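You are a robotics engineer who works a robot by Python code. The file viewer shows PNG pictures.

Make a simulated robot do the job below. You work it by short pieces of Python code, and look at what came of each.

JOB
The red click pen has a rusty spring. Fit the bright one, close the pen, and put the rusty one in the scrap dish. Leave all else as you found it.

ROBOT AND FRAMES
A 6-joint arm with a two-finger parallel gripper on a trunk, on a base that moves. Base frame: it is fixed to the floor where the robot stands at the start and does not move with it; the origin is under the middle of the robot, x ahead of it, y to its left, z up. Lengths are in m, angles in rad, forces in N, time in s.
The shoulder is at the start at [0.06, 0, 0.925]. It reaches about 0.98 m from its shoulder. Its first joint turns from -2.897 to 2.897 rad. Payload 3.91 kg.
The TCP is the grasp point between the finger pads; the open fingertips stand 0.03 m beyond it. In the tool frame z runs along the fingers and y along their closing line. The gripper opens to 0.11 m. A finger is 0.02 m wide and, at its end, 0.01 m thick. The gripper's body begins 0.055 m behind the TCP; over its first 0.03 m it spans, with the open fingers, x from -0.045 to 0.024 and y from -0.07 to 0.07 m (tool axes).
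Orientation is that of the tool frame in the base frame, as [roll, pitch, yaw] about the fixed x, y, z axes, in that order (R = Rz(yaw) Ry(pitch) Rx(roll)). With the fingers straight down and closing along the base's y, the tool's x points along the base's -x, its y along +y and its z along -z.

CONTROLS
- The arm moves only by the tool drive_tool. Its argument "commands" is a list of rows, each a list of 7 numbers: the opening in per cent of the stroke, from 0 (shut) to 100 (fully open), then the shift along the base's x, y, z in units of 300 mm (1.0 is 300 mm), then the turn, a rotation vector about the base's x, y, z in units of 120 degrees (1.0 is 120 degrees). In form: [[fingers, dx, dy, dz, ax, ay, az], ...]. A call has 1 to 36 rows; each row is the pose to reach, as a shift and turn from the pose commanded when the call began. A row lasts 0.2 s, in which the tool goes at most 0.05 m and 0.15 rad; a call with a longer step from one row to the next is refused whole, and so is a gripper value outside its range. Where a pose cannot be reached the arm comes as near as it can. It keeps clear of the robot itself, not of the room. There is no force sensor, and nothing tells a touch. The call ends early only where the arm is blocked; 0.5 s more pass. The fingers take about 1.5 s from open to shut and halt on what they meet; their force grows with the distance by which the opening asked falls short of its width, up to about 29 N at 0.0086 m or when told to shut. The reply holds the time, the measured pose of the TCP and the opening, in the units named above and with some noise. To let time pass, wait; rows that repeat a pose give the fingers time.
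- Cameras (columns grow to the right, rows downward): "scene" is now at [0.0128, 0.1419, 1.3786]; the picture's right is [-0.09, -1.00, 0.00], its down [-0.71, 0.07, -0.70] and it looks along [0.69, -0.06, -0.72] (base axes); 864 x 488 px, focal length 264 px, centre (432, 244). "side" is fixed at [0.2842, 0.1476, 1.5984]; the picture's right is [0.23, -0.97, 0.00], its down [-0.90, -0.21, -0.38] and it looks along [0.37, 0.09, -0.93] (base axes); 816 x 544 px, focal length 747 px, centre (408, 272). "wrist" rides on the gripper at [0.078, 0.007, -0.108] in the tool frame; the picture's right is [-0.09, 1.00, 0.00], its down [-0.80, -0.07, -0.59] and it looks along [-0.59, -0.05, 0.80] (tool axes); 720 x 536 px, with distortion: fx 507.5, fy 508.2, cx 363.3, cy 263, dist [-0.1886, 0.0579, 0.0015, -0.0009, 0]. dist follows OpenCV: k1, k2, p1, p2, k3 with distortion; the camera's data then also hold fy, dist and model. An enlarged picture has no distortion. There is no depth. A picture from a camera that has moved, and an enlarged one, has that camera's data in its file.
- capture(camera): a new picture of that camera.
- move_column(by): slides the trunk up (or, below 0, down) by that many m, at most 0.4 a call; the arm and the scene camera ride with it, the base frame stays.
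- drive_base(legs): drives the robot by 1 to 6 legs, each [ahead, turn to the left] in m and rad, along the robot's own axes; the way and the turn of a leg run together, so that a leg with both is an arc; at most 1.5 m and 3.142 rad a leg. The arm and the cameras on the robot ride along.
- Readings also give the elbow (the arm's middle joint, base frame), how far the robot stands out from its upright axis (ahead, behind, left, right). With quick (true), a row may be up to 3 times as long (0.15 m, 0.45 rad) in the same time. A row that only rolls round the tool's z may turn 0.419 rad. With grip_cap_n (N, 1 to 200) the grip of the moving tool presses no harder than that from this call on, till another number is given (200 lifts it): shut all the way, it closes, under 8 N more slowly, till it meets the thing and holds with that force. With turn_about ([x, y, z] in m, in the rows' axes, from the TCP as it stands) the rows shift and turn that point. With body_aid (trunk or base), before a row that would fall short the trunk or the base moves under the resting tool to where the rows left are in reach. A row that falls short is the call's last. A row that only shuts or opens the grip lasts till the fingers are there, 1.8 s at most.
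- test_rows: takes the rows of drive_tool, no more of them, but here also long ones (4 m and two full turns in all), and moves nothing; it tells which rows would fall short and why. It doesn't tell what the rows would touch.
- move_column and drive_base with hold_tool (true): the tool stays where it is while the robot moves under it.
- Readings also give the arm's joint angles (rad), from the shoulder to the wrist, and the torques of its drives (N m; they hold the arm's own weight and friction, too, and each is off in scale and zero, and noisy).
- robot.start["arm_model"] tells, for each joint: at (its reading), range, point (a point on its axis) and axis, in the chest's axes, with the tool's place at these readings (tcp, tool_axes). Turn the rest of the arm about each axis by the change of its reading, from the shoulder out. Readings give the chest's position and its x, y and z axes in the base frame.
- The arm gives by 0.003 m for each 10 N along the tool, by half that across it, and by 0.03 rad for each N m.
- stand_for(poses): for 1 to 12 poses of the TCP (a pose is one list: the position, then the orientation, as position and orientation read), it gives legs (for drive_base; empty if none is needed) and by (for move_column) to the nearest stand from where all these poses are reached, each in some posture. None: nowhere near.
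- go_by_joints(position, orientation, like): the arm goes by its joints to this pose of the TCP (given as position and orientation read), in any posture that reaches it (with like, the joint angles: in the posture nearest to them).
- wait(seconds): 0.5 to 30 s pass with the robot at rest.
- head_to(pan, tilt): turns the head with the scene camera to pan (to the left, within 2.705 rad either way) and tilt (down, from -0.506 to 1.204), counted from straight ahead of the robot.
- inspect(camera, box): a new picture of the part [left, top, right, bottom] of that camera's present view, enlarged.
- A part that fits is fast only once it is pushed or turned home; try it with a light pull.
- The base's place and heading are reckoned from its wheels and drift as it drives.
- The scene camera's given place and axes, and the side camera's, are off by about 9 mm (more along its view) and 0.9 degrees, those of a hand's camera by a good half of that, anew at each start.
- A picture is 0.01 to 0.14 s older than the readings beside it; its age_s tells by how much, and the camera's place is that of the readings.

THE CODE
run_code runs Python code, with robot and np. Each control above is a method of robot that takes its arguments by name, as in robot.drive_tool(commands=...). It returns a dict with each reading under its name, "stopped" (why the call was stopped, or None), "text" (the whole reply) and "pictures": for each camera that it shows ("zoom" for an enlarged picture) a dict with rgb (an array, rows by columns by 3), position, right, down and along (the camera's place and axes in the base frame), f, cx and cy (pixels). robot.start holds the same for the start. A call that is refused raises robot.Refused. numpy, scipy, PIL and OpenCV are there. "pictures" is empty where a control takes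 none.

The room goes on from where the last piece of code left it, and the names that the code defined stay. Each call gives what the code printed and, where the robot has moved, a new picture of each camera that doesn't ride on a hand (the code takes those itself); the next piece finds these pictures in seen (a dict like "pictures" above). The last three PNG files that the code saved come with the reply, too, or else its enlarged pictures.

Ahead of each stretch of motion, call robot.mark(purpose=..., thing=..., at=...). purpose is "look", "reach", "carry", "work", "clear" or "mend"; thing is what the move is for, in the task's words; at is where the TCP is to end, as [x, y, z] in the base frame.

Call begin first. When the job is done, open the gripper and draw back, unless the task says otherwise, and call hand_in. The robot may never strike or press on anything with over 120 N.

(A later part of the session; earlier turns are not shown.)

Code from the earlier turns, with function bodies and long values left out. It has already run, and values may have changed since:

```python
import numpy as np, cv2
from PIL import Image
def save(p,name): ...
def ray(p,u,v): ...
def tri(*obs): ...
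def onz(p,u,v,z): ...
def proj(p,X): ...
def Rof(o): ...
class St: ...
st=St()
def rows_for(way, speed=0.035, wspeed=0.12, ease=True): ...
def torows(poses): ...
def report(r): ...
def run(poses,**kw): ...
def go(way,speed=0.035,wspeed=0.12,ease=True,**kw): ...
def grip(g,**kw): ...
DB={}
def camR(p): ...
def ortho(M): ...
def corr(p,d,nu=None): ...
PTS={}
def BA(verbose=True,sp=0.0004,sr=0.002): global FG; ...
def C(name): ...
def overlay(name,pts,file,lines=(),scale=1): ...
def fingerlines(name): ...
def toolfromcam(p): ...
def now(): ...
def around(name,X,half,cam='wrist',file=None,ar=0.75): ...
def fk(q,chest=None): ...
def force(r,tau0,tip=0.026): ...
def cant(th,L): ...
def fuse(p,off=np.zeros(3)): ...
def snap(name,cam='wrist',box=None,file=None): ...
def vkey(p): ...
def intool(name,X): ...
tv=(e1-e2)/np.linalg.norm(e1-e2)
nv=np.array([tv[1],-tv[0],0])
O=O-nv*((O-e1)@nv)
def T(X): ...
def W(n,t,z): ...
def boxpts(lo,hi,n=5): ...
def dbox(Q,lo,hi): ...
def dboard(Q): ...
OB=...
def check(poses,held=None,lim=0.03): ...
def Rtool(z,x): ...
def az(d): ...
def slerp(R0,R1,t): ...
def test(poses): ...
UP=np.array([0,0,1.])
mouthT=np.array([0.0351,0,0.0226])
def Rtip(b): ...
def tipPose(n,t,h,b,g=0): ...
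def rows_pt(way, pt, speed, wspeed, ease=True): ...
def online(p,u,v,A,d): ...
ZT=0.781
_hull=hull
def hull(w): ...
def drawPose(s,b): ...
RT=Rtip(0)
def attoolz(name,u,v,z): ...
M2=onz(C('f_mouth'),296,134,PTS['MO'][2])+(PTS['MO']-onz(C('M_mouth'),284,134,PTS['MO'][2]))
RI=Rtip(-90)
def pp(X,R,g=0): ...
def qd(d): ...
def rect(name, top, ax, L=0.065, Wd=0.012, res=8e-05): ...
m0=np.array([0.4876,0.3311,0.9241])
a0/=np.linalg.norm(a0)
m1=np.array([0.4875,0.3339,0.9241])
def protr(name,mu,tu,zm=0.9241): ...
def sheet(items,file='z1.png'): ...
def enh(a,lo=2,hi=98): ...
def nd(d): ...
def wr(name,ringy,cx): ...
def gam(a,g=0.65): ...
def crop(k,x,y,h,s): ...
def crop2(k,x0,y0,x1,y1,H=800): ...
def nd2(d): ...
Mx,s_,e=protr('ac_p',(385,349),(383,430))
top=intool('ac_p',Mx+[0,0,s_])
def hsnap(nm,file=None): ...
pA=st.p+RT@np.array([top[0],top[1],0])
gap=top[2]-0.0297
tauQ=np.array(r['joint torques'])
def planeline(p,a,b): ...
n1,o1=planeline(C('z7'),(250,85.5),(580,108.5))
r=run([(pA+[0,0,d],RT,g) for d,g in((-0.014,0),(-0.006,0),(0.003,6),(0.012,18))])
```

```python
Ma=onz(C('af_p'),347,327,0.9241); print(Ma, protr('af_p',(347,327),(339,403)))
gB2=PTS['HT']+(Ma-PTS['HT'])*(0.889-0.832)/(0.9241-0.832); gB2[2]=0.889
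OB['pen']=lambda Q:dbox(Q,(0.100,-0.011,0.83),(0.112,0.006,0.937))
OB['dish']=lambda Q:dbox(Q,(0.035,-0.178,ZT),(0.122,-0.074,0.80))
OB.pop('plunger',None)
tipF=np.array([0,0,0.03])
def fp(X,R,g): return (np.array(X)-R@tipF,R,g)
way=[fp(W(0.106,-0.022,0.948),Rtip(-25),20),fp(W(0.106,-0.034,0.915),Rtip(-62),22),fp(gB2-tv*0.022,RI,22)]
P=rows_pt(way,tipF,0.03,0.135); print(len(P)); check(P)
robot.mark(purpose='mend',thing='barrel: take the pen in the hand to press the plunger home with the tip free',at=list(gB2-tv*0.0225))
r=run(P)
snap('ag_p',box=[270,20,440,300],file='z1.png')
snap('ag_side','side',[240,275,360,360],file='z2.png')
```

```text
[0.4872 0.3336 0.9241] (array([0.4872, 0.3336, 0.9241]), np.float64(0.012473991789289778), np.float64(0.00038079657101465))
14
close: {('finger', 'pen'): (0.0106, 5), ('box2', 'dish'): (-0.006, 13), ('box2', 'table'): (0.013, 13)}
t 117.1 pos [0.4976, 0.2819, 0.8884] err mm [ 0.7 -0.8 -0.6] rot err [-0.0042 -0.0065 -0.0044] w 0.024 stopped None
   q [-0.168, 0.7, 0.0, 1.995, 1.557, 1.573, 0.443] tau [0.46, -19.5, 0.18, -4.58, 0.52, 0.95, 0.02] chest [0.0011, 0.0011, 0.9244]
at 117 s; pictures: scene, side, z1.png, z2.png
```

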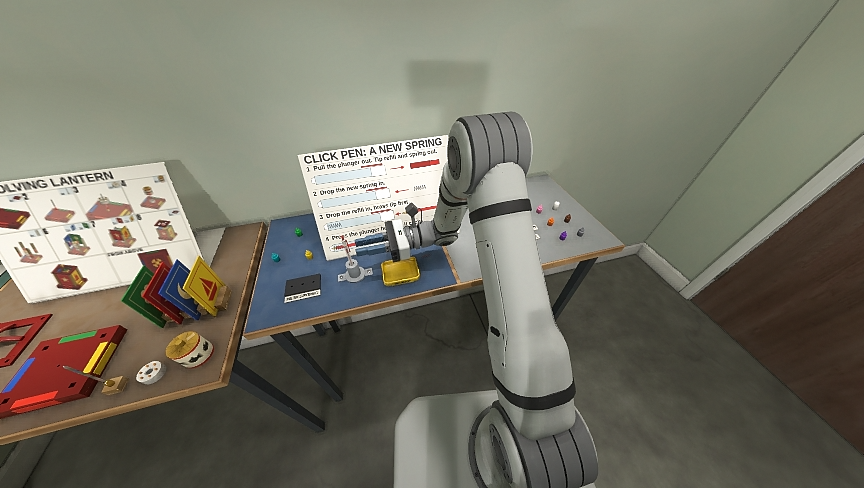

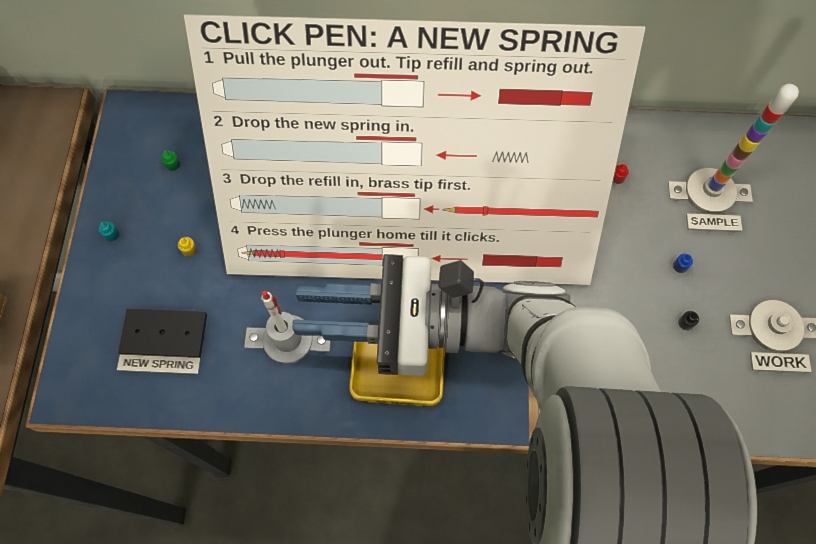

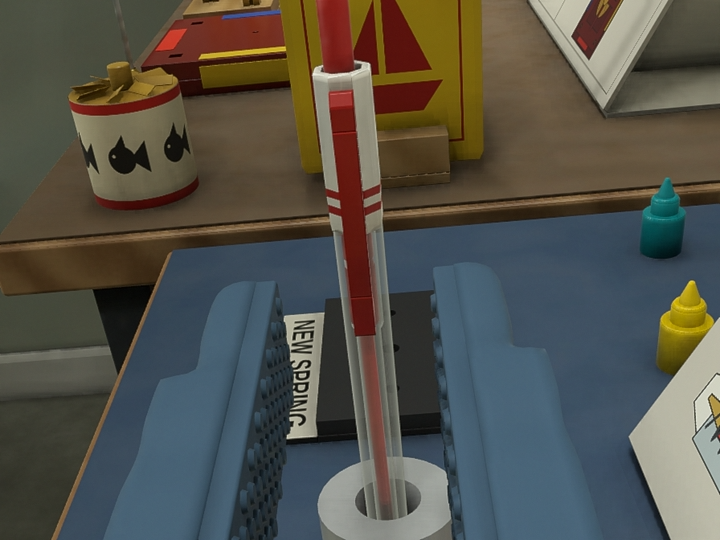

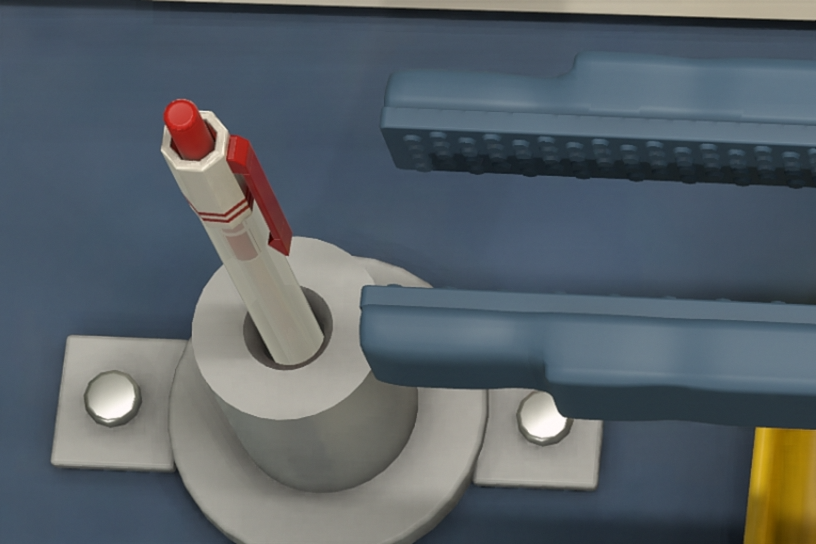

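```python
p=snap('ag_dish','side',[335,310,465,420])
a=DB['z7']['rgb']; b=p['rgb']
def ymask(x): x=x.astype(int); return ((x[...,0]-x[...,2])>50)&((x[...,1]-x[...,2])>35)
ma,mb=ymask(a),ymask(b)
print('front edge',[(np.nonzero(ma[:500,c])[0].max(),np.nonzero(mb[:500,c])[0].max()) for c in(200,230,560,590)],'left',[(np.nonzero(ma[r_])[0].min(),np.nonzero(mb[r_])[0].min()) for r_ in(300,380)])
snap('ag_sc','scene',[365,215,455,295],file='z1.png')
pp_=DB['R_sc']; L=[]
for x in(-0.045,-0.06,-0.075,-0.095): L.append([pp_['tp']+pp_['tR']@np.array([x,y,z]) for y,z in((-.02,-.15),(-.02,-.09),(.02,-.09))])
overlay('R_sc',[],'z2.png',L)
```

```text
front edge [(np.int64(444), np.int64(444)), (np.int64(448), np.int64(447)), (np.int64(471), np.int64(471)), (np.int64(459), np.int64(459))] left [(np.int64(167), np.int64(167)), (np.int64(159), np.int64(159))]
at 117 s; pictures: z1.png, z2.png
```

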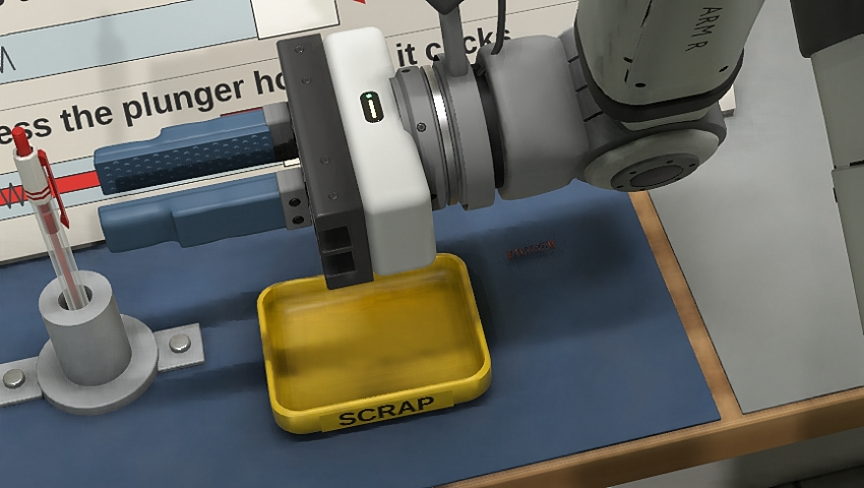

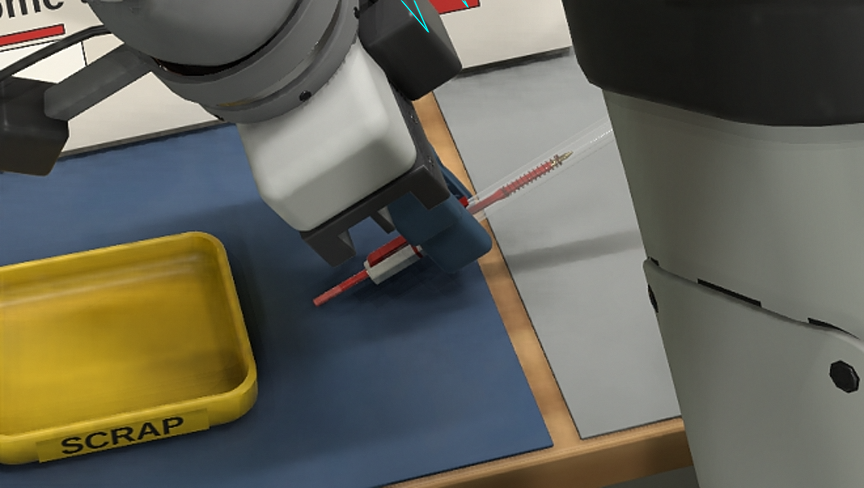

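```python
import inspect as _i
a=snap('c_s','side',None,'z1.png')
b=snap('c_w','wrist',None,'z2.png')
c=snap('c_sc','scene',[330,170,510,290],'z3.png')
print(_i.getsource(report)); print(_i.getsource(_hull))
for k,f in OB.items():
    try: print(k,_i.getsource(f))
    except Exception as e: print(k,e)
print(gB2,mouthT,O,nv,tv)
```

```text
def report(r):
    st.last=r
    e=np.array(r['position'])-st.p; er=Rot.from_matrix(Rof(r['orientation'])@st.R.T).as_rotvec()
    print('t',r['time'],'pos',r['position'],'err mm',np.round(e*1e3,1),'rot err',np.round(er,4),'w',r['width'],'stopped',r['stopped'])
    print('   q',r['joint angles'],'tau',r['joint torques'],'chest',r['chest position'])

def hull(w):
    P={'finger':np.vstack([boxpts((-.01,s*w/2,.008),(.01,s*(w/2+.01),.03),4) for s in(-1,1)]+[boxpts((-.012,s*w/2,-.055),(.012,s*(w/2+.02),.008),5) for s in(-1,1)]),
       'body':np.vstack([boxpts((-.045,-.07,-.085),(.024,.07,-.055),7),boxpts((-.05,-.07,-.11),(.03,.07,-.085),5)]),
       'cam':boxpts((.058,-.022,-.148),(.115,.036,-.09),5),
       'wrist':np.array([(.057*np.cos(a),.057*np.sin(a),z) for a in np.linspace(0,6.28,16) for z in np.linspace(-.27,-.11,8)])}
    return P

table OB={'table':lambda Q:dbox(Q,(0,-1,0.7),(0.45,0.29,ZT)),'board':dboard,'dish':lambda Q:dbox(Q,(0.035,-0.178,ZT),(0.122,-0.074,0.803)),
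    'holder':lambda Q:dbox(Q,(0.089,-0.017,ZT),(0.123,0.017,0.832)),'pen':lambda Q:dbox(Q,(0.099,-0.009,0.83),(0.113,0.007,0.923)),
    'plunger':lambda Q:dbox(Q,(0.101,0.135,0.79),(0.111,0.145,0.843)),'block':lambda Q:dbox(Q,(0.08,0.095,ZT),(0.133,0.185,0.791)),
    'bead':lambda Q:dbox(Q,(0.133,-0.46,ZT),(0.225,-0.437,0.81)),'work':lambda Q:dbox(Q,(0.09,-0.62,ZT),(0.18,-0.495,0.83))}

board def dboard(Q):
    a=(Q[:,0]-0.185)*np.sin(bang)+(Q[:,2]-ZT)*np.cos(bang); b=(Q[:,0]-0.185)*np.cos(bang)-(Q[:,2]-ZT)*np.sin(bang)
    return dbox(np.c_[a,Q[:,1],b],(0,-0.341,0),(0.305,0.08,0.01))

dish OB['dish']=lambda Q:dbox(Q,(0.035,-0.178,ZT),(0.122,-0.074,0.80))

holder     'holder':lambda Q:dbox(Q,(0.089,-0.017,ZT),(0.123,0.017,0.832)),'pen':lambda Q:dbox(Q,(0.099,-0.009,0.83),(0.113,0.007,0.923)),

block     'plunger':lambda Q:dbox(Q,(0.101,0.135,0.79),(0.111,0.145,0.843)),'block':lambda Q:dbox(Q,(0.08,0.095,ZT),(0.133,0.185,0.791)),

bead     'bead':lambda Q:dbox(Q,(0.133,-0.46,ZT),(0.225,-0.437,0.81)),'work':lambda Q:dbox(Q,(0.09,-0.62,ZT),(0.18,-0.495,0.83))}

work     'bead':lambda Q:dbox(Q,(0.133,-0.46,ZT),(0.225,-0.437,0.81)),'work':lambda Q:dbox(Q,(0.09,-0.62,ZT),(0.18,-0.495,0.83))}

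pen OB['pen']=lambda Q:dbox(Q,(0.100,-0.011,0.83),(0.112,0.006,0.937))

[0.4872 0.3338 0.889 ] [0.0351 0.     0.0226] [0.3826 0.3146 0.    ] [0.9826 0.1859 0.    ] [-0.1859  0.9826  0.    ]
at 117 s; pictures: z1.png, z2.png, z3.png
```

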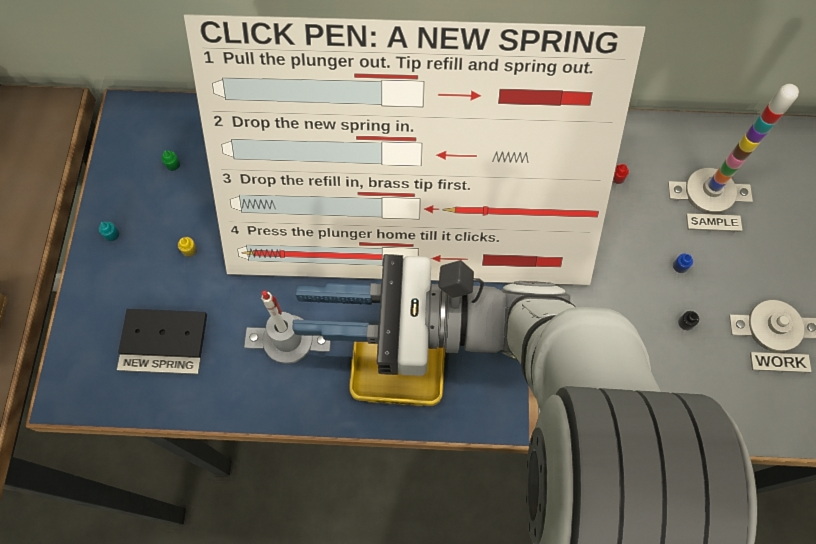

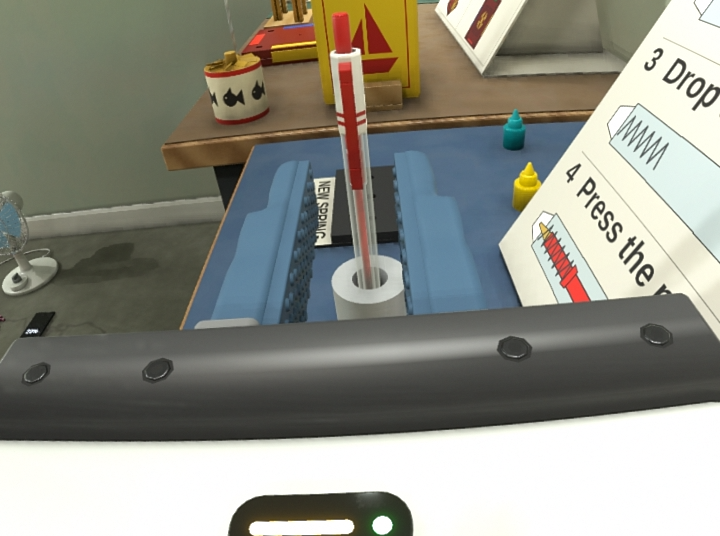

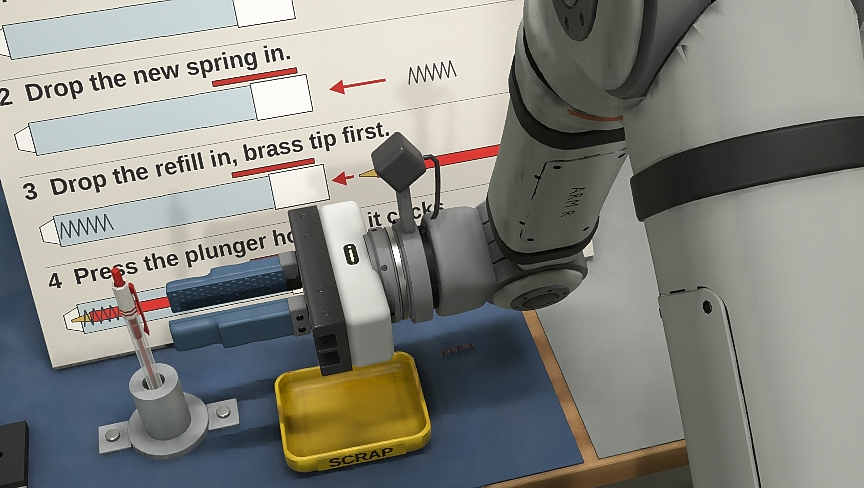

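```python
gp=gB2-tv*0.0225
robot.mark(purpose='reach',thing='pen barrel',at=[float(x) for x in gp])
r=go([(gp,RI,17)],speed=0.02)
r=grip(0,grip_cap_n=28)
a=snap('g3_w','wrist',[270,0,440,300],'z1.png')
b=snap('g3_s','side',[240,275,360,360],'z2.png')
```

```text
t 118.2 pos [0.491, 0.3125, 0.8887] err mm [-0.4  0.8 -0.3] rot err [-0.0038 -0.0003 -0.0022] w 0.0193 stopped None
   q [-0.23, 0.698, 0.0, 1.993, 1.613, 1.546, 0.45] tau [0.85, -20.64, 0.12, -4.9, 0.63, 0.95, 0.07] chest [0.001, 0.0011, 0.9245]
t 119.0 pos [0.4913, 0.3125, 0.8885] err mm [-0.1  0.8 -0.5] rot err [-0.0038 -0.0001 -0.0072] w 0.0088 stopped None
   q [-0.23, 0.698, 0.0, 1.991, 1.613, 1.546, 0.45] tau [0.75, -19.97, 0.15, -4.82, 0.53, 1.07, 0.06] chest [0.0011, 0.0011, 0.9244]
at 119 s; pictures: scene, side, z1.png, z2.png
```

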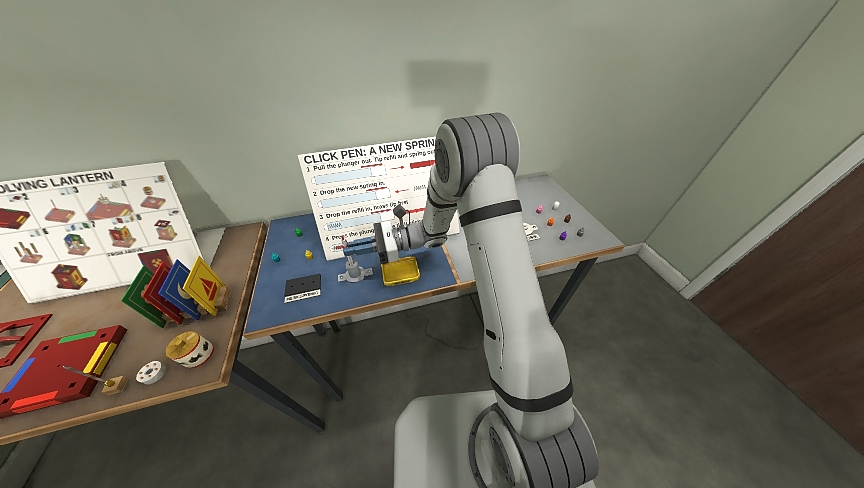

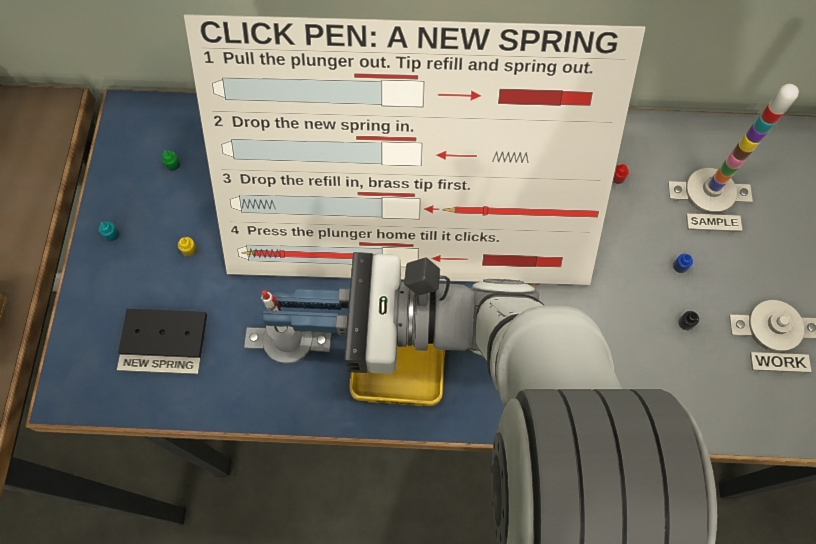

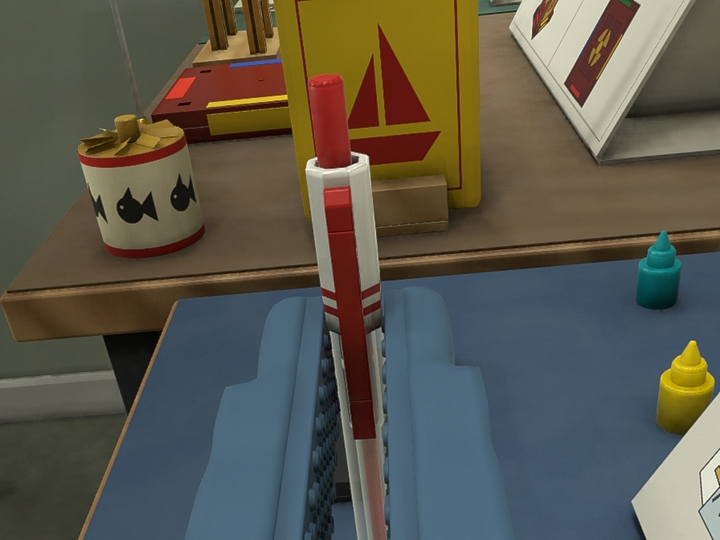

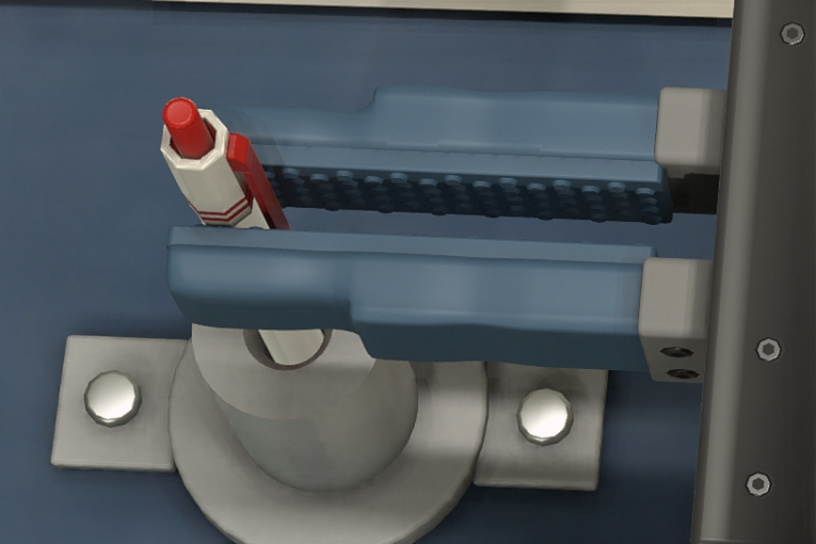

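```python
print(attoolz('g3_w',338,161,0.0226), attoolz('g3_w',325,80,0.0226))
print(T(PTS['HT']))
gpose=(st.p.copy(),st.R.copy())
pen_ob=OB.pop('pen')
heldP=np.array([[x,y,0.0222+z] for x in np.linspace(-0.1003,0.0475,30) for y,z in[(0.005,0),(-0.005,0),(0,0.005),(0,-0.005)]])
ZC=0.8215
up=(st.p+UP*0.062,RI,0)
way=[up,tipPose(0.106,-0.012,0.185,-60),tipPose(0.106,-0.028,0.125,-28),tipPose(0.106,-0.038,0.068,-8),tipPose(0.106,-0.038,ZC-ZT-0.0008,-4)]
P=rows_for(way,0.028,0.09)
print(len(P)); check(P,heldP); test(P)
for p,R,g in P: print(np.round(T(p+R@mouthT),3),np.round(T(p+R@np.array([-0.1,0,0.022])),3))
```

```text
[0.0349 0.0002 0.0226] [ 0.0464 -0.0003  0.0226]
[ 0.1064 -0.0003  0.8321]
22
close: {('box2', 'table'): (0.0259, 0), ('box2', 'dish'): (0.0069, 0), ('held', 'table'): (0.0206, 0), ('held', 'holder'): (-0.0128, 0), ('held', 'dish'): (0.0067, 21), ('finger', 'dish'): (0.0102, 21), ('finger', 'table'): (0.0292, 21)}
every row is in reach
[ 0.106 -0.     0.937] [ 0.106 -0.001  0.802]
[ 0.106 -0.     0.963] [ 0.106 -0.001  0.828]
[ 0.106 -0.001  0.986] [ 0.106 -0.002  0.851]
[ 0.106 -0.002  0.983] [ 0.106 -0.015  0.849]
[ 0.106 -0.003  0.98 ] [ 0.106 -0.027  0.847]
[ 0.106 -0.005  0.977] [ 0.106 -0.04   0.847]
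[ 0.106 -0.007  0.974] [ 0.106 -0.052  0.847]
[ 0.106 -0.009  0.97 ] [ 0.106 -0.065  0.847]
[ 0.106 -0.011  0.967] [ 0.106 -0.077  0.849]
[ 0.106 -0.013  0.959] [ 0.106 -0.089  0.847]
[ 0.106 -0.015  0.951] [ 0.106 -0.099  0.845]
[ 0.106 -0.017  0.942] [ 0.106 -0.11   0.844]
[ 0.106 -0.019  0.933] [ 0.106 -0.12   0.843]
[ 0.106 -0.022  0.924] [ 0.106 -0.13   0.842]
[ 0.106 -0.025  0.915] [ 0.106 -0.139  0.842]
[ 0.106 -0.028  0.906] [ 0.106 -0.148  0.843]
[ 0.106 -0.03   0.892] [ 0.106 -0.154  0.84 ]
[ 0.106 -0.032  0.879] [ 0.106 -0.161  0.836]
[ 0.106 -0.035  0.865] [ 0.106 -0.166  0.834]
[ 0.106 -0.037  0.852] [ 0.106 -0.171  0.831]
[ 0.106 -0.038  0.832] [ 0.106 -0.172  0.819]
[ 0.106 -0.038  0.821] [ 0.106 -0.173  0.812]
at 119 s; pictures: scene, side
```

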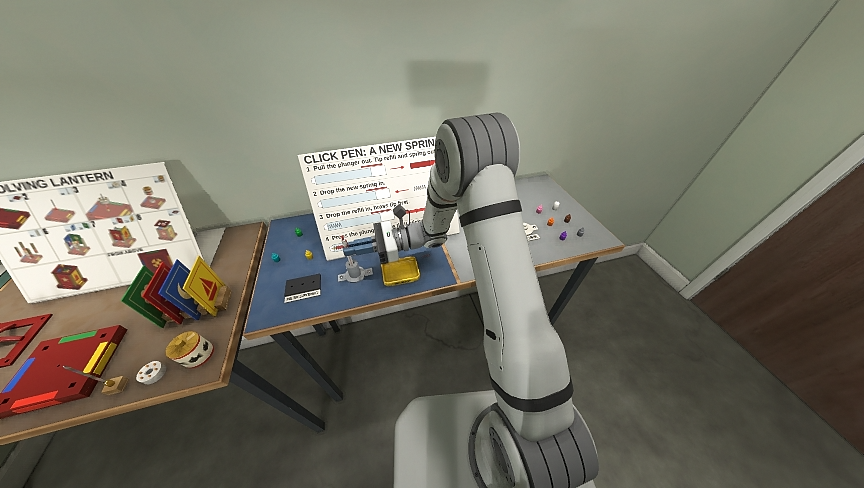

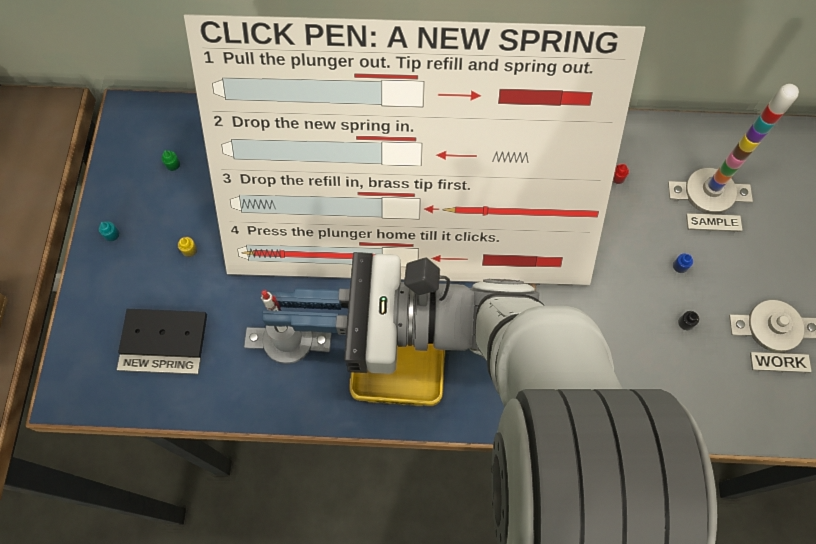

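```python
way[0]=(st.p+UP*0.066,RI,0)
way[-1]=tipPose(0.106,-0.038,ZC-ZT-0.0006,-3)
P=rows_for(way,0.024,0.09)
robot.mark(purpose='carry',thing='pen, button toward the holder wall to press the plunger home',at=[float(x) for x in way[-1][0]])
r=run(P)
rA=r
a=snap('h1_w','wrist',[260,0,460,150],'z1.png')
b=snap('h1_s','side',[250,300,400,400],'z2.png')
c=snap('h1_c','scene',[335,235,435,292],'z3.png')
```

```text
t 123.9 pos [0.5013, 0.2616, 0.8426] err mm [0.8 0.3 1. ] rot err [ 0.0007 -0.0005 -0.0008] w 0.0086 stopped None
   q [-0.517, 0.454, 0.0, 1.855, 0.068, 0.817, 1.855] tau [0.58, -17.79, 0.28, -7.32, 0.19, -0.03, -0.01] chest [0.0009, 0.0009, 0.9245]
at 124 s; pictures: scene, side, z1.png, z2.png, z3.png
```

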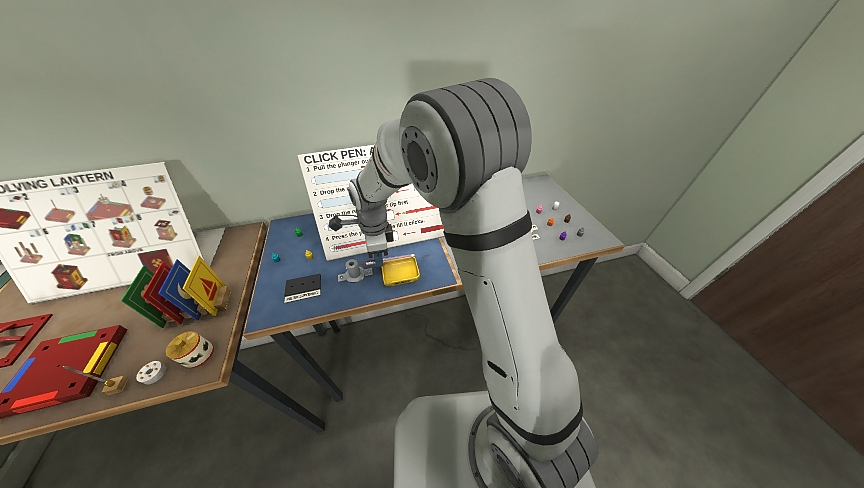

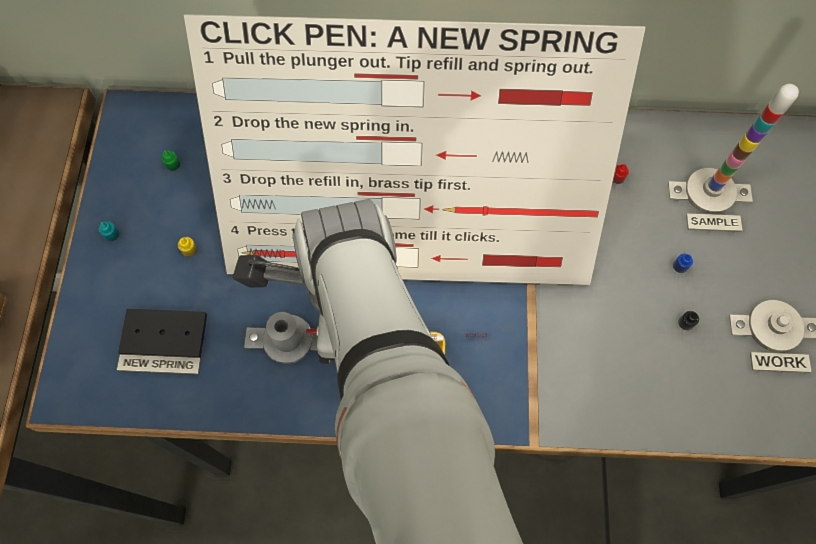

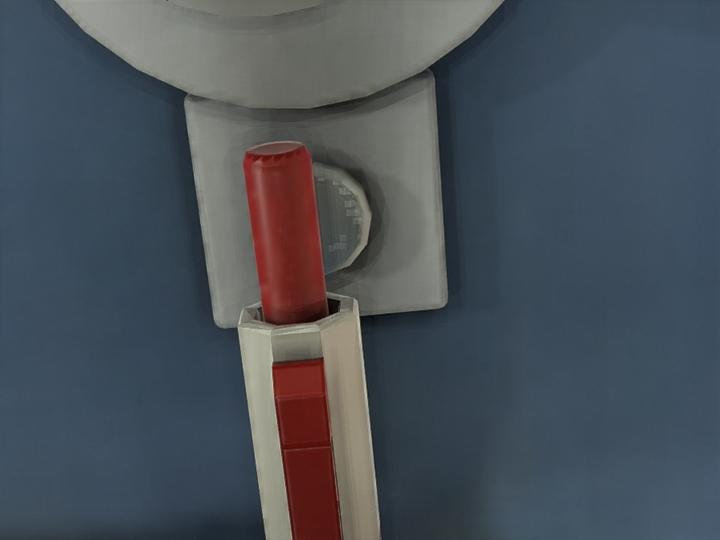

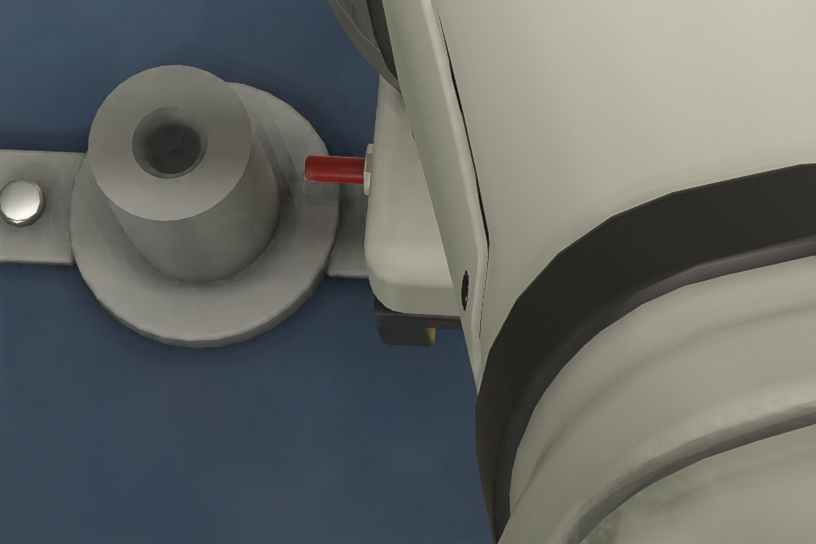

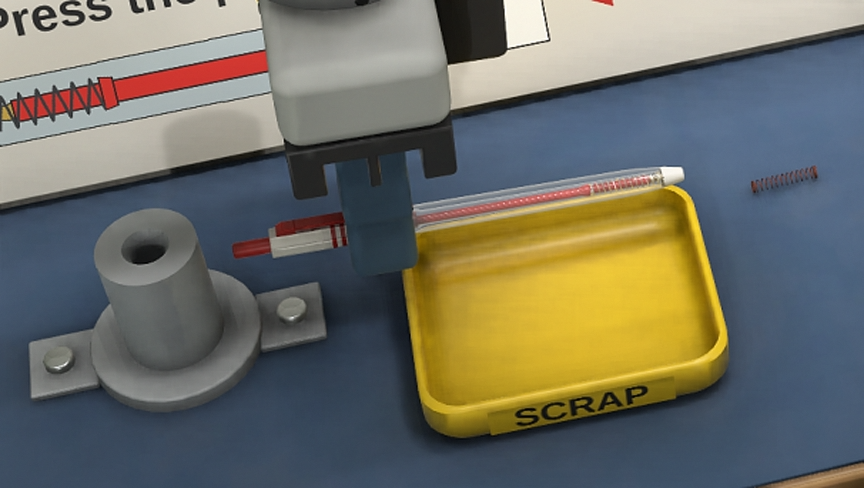

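```python
print('mouth',attoolz('h1_w',298,311,0.0226),'btn',attoolz('h1_w',276,149,0.0226))
ps=C('h1_s')
hc=onz(ps,171,142,0.8321); print('holder top centre',T(hc))
for uv in[(89,142),(253,142),(171,65),(171,219)]:
    print(np.round(T(onz(ps,*uv,0.8321))-T(hc),4))
Xb=tri([('h1_s',305,168),('h1_c',234,250),('h1_w',276,149)]) if False else None
print('btn side',T(onz(ps,305,168.5,ZC+0.001)),'mouth side',T(onz(ps,368,170,ZC)))
pc=C('h1_c'); print('holder top scene',T(onz(pc,148,248,0.8321)),'btn scene',T(onz(pc,234,250,ZC+0.001)))
print('btn by kinematics',T(st.p+st.R@attoolz('h1_w',276,149,0.0226)))
a=snap('h1_n','scene',[385,245,425,268],'z1.png')
b=snap('h1_wf','wrist',None,'z2.png')
```

```text
mouth [ 0.0347 -0.      0.0226] btn [ 0.0468 -0.0003  0.0226]
holder top centre [ 0.1067 -0.0005  0.8321]
[-0.0007  0.016   0.    ]
[ 0.0007 -0.016   0.    ]
[0.0159 0.0017 0.    ]
[-0.0156 -0.0017  0.    ]
btn side [ 0.1055 -0.0258  0.8225] mouth side [ 0.106  -0.0381  0.8215]
holder top scene [ 0.1058 -0.0013  0.8321] btn scene [ 0.1062 -0.0263  0.8225]
btn by kinematics [ 0.1057 -0.0263  0.8215]
at 124 s; pictures: z1.png, z2.png
```

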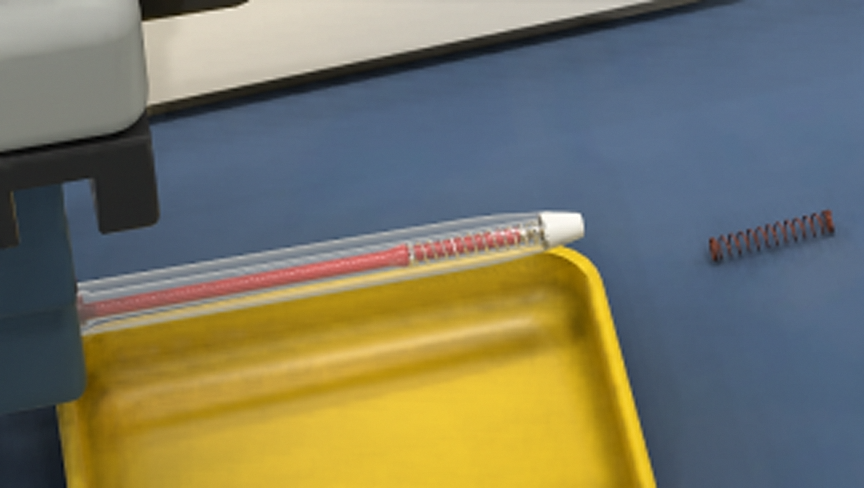

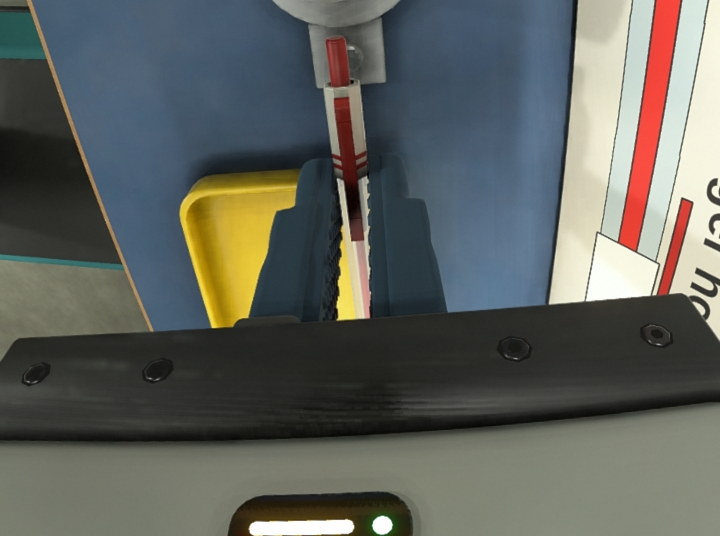

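```python
pA=st.p.copy()+nv*0.0007; RA_=st.R.copy(); ax=RA_[:,0]
tau0=np.array(rA['joint torques'])
robot.mark(purpose='work',thing='plunger: press it home',at=[float(x) for x in pA+ax*0.016])
r=run([(pA+ax*d,RA_,0) for d in (0.005,0.009,0.0115,0.0138,0.016)])
print('F',np.round(T(O+force(r,tau0))-0,1))
a=snap('h2_w','wrist',[260,0,460,150],'z1.png')
b=snap('h2_s','side',[250,300,400,400],'z2.png')
c=snap('h2_n','scene',[345,240,425,285],'z3.png')
```

```text
t 125.2 pos [0.5, 0.2769, 0.8432] err mm [ 1.8 -0.3  0.7] rot err [ 0.0003  0.0017 -0.0007] w 0.0086 stopped None
   q [-0.545, 0.466, 0.0, 1.831, 0.066, 0.827, 1.883] tau [0.29, -18.3, 0.09, -7.05, 0.24, -0.16, 0.03] chest [0.0011, 0.0011, 0.9244]
F [ 0.3  0.5 -0.4]
at 125 s; pictures: scene, side, z1.png, z2.png, z3.png
```

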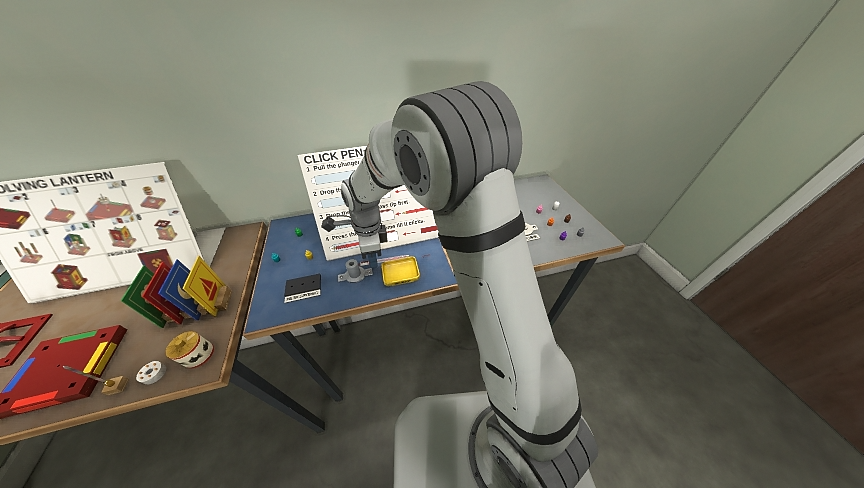

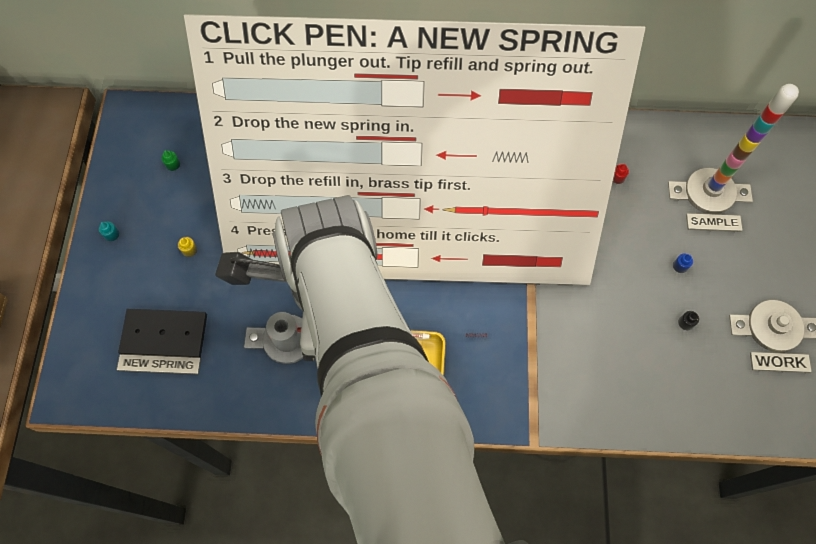

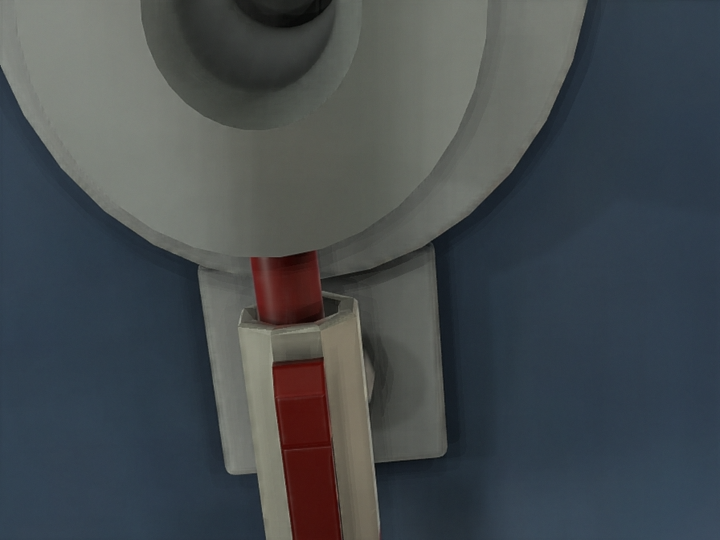

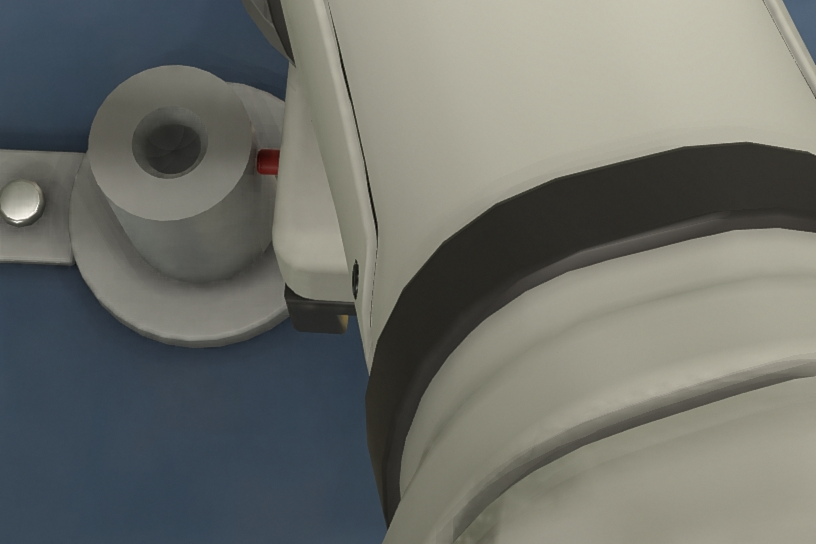

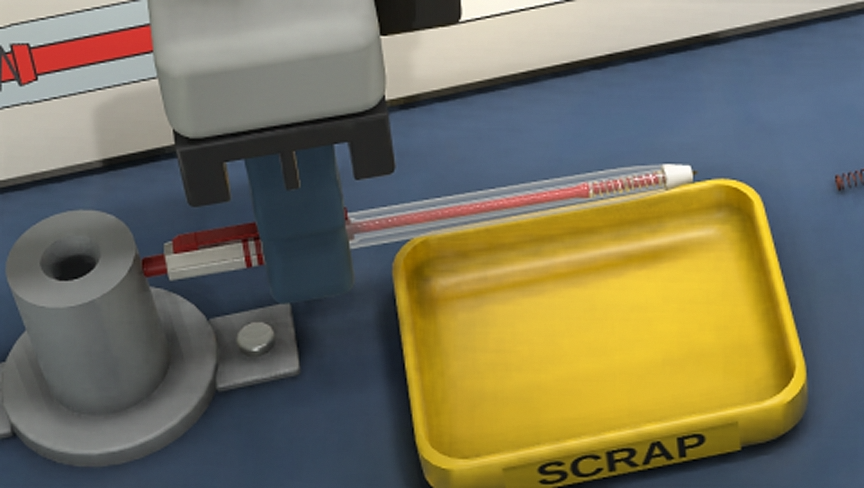

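```python
a=snap('h2_t','scene',[390,247,418,263],'z1.png')
b=snap('h2_b','scene',[352,256,380,272],'z2.png')
pw=C('h2_w')
E=np.array([T(onz(pw,*uv,0.8321)) for uv in[(486,20),(470,110),(420,195),(350,245),(275,258),(190,240),(100,185),(40,110),(16,20)]])[:,:2]
A=np.c_[2*E,np.ones(len(E))]; s=np.linalg.lstsq(A,(E**2).sum(1),rcond=None)[0]; print('holder',s[:2],np.sqrt(s[2]+s[:2]@s[:2]))
print('mouth',T(onz(pw,298,311,0.8218)),'btn',T(onz(pw,285,256,0.822)))
```

```text
holder [ 0.107  -0.0004] 0.015915777492486502
mouth [ 0.107  -0.0226  0.8218] btn [ 0.1065 -0.0183  0.822 ]
at 125 s; pictures: z1.png, z2.png
```

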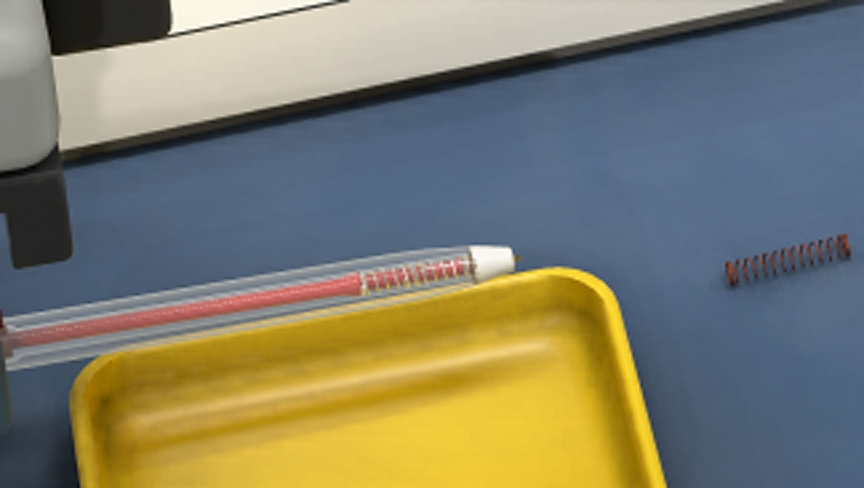

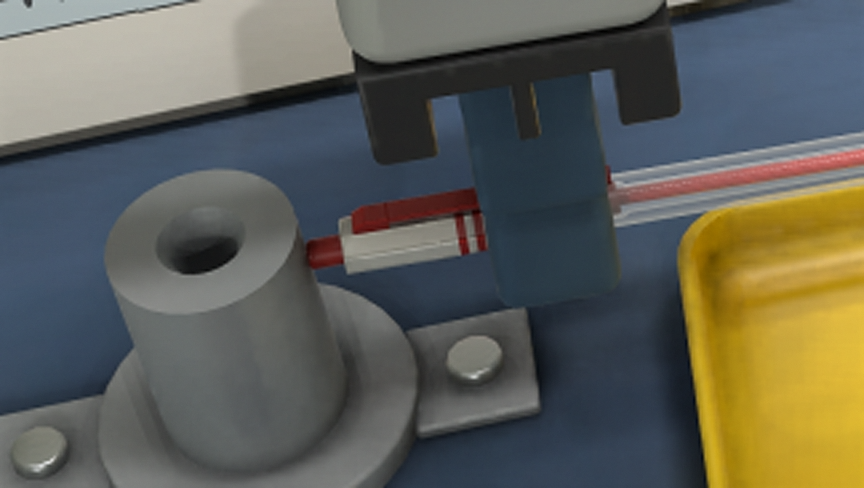

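```python
tau1=np.array(r['joint torques'])
r=run([(pA+ax*d,RA_,0) for d in (0.0178,0.0195)])
F=force(r,tau1); print('F',np.round([F@nv,F@tv,F[2]],1))
a=snap('h3_w','wrist',[260,0,460,150],'z1.png')
b=snap('h3_t','scene',[390,247,418,263],'z2.png')
c=snap('h3_b','scene',[352,256,380,272],'z3.png')
```

```text
t 125.9 pos [0.4972, 0.2807, 0.8437] err mm [-0.4  0.1  1. ] rot err [-0.002  -0.002  -0.0018] w 0.0086 stopped None
   q [-0.552, 0.468, 0.0, 1.829, 0.063, 0.829, 1.894] tau [-1.6, -18.23, 0.15, -7.77, 0.7, -0.35, 0.07] chest [0.001, 0.0009, 0.9245]
F [-0.1  3.   0.3]
at 126 s; pictures: scene, side, z1.png, z2.png, z3.png
```

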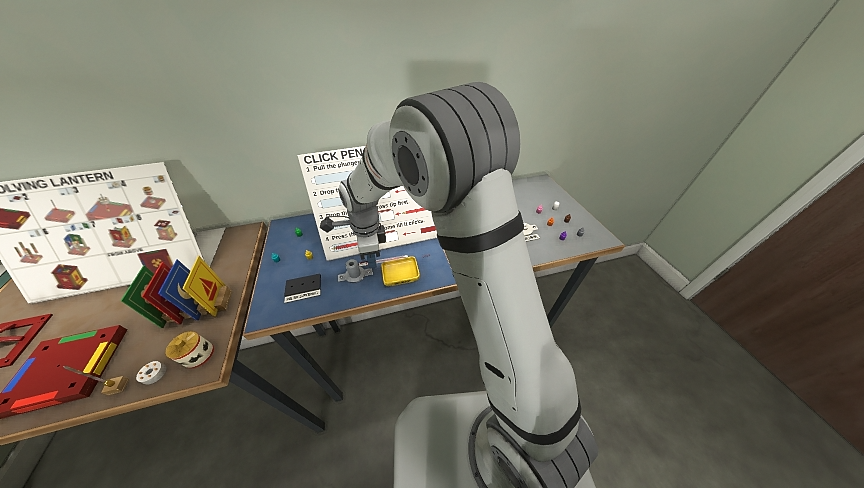

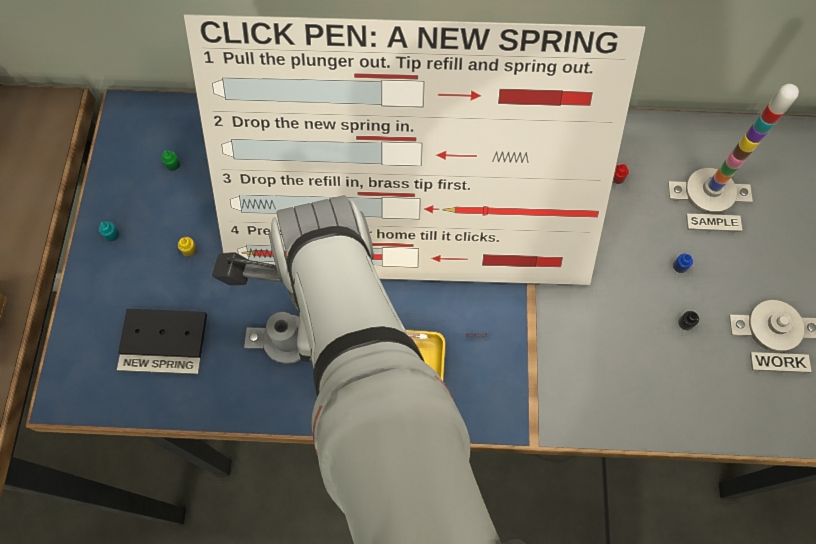

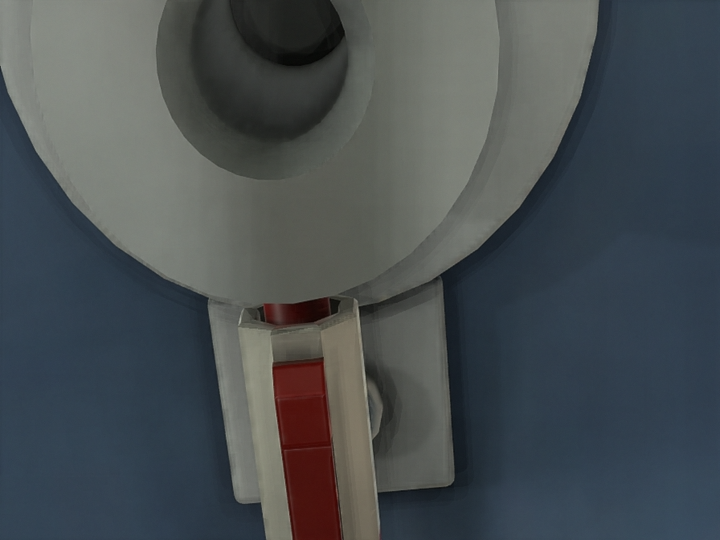

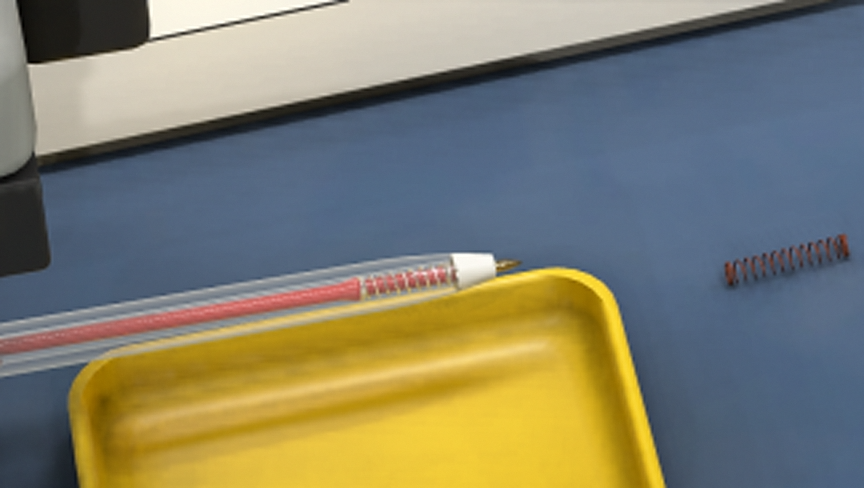

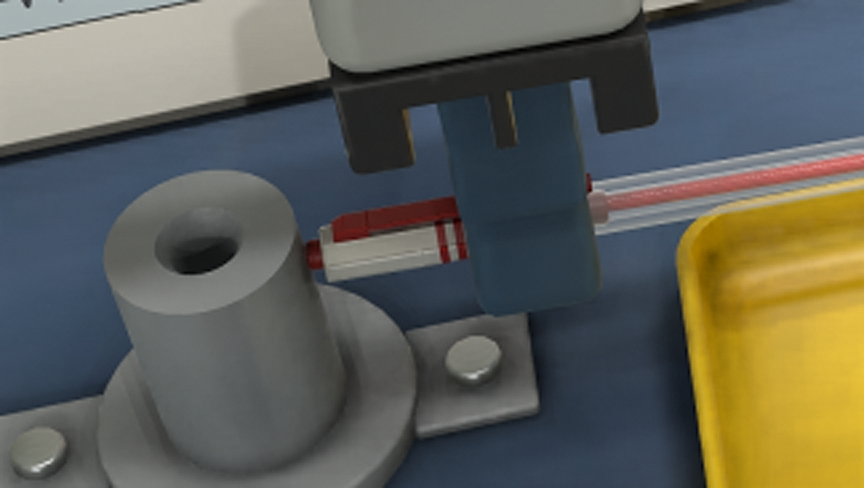

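```python
r=run([(pA+ax*0.0213,RA_,0)])
F=force(r,tau1); print('F',np.round([F@nv,F@tv,F[2]],1))
a=snap('h4_w','wrist',[260,0,460,150],'z1.png')
b=snap('h4_t','scene',[390,247,418,263],'z2.png')
c=snap('h4_b','scene',[352,256,380,272],'z3.png')
```

```text
t 126.3 pos [0.4971, 0.2808, 0.8436] err mm [-0.2 -1.6  0.9] rot err [-0.0052 -0.0016 -0.0008] w 0.0086 stopped None
   q [-0.553, 0.468, 0.0, 1.827, 0.063, 0.829, 1.895] tau [-3.78, -17.76, 0.14, -8.32, 1.44, -0.58, 0.05] chest [0.0011, 0.0006, 0.9245]
F [-0.5  7.4 -0.3]
at 126 s; pictures: scene, side, z1.png, z2.png, z3.png
```

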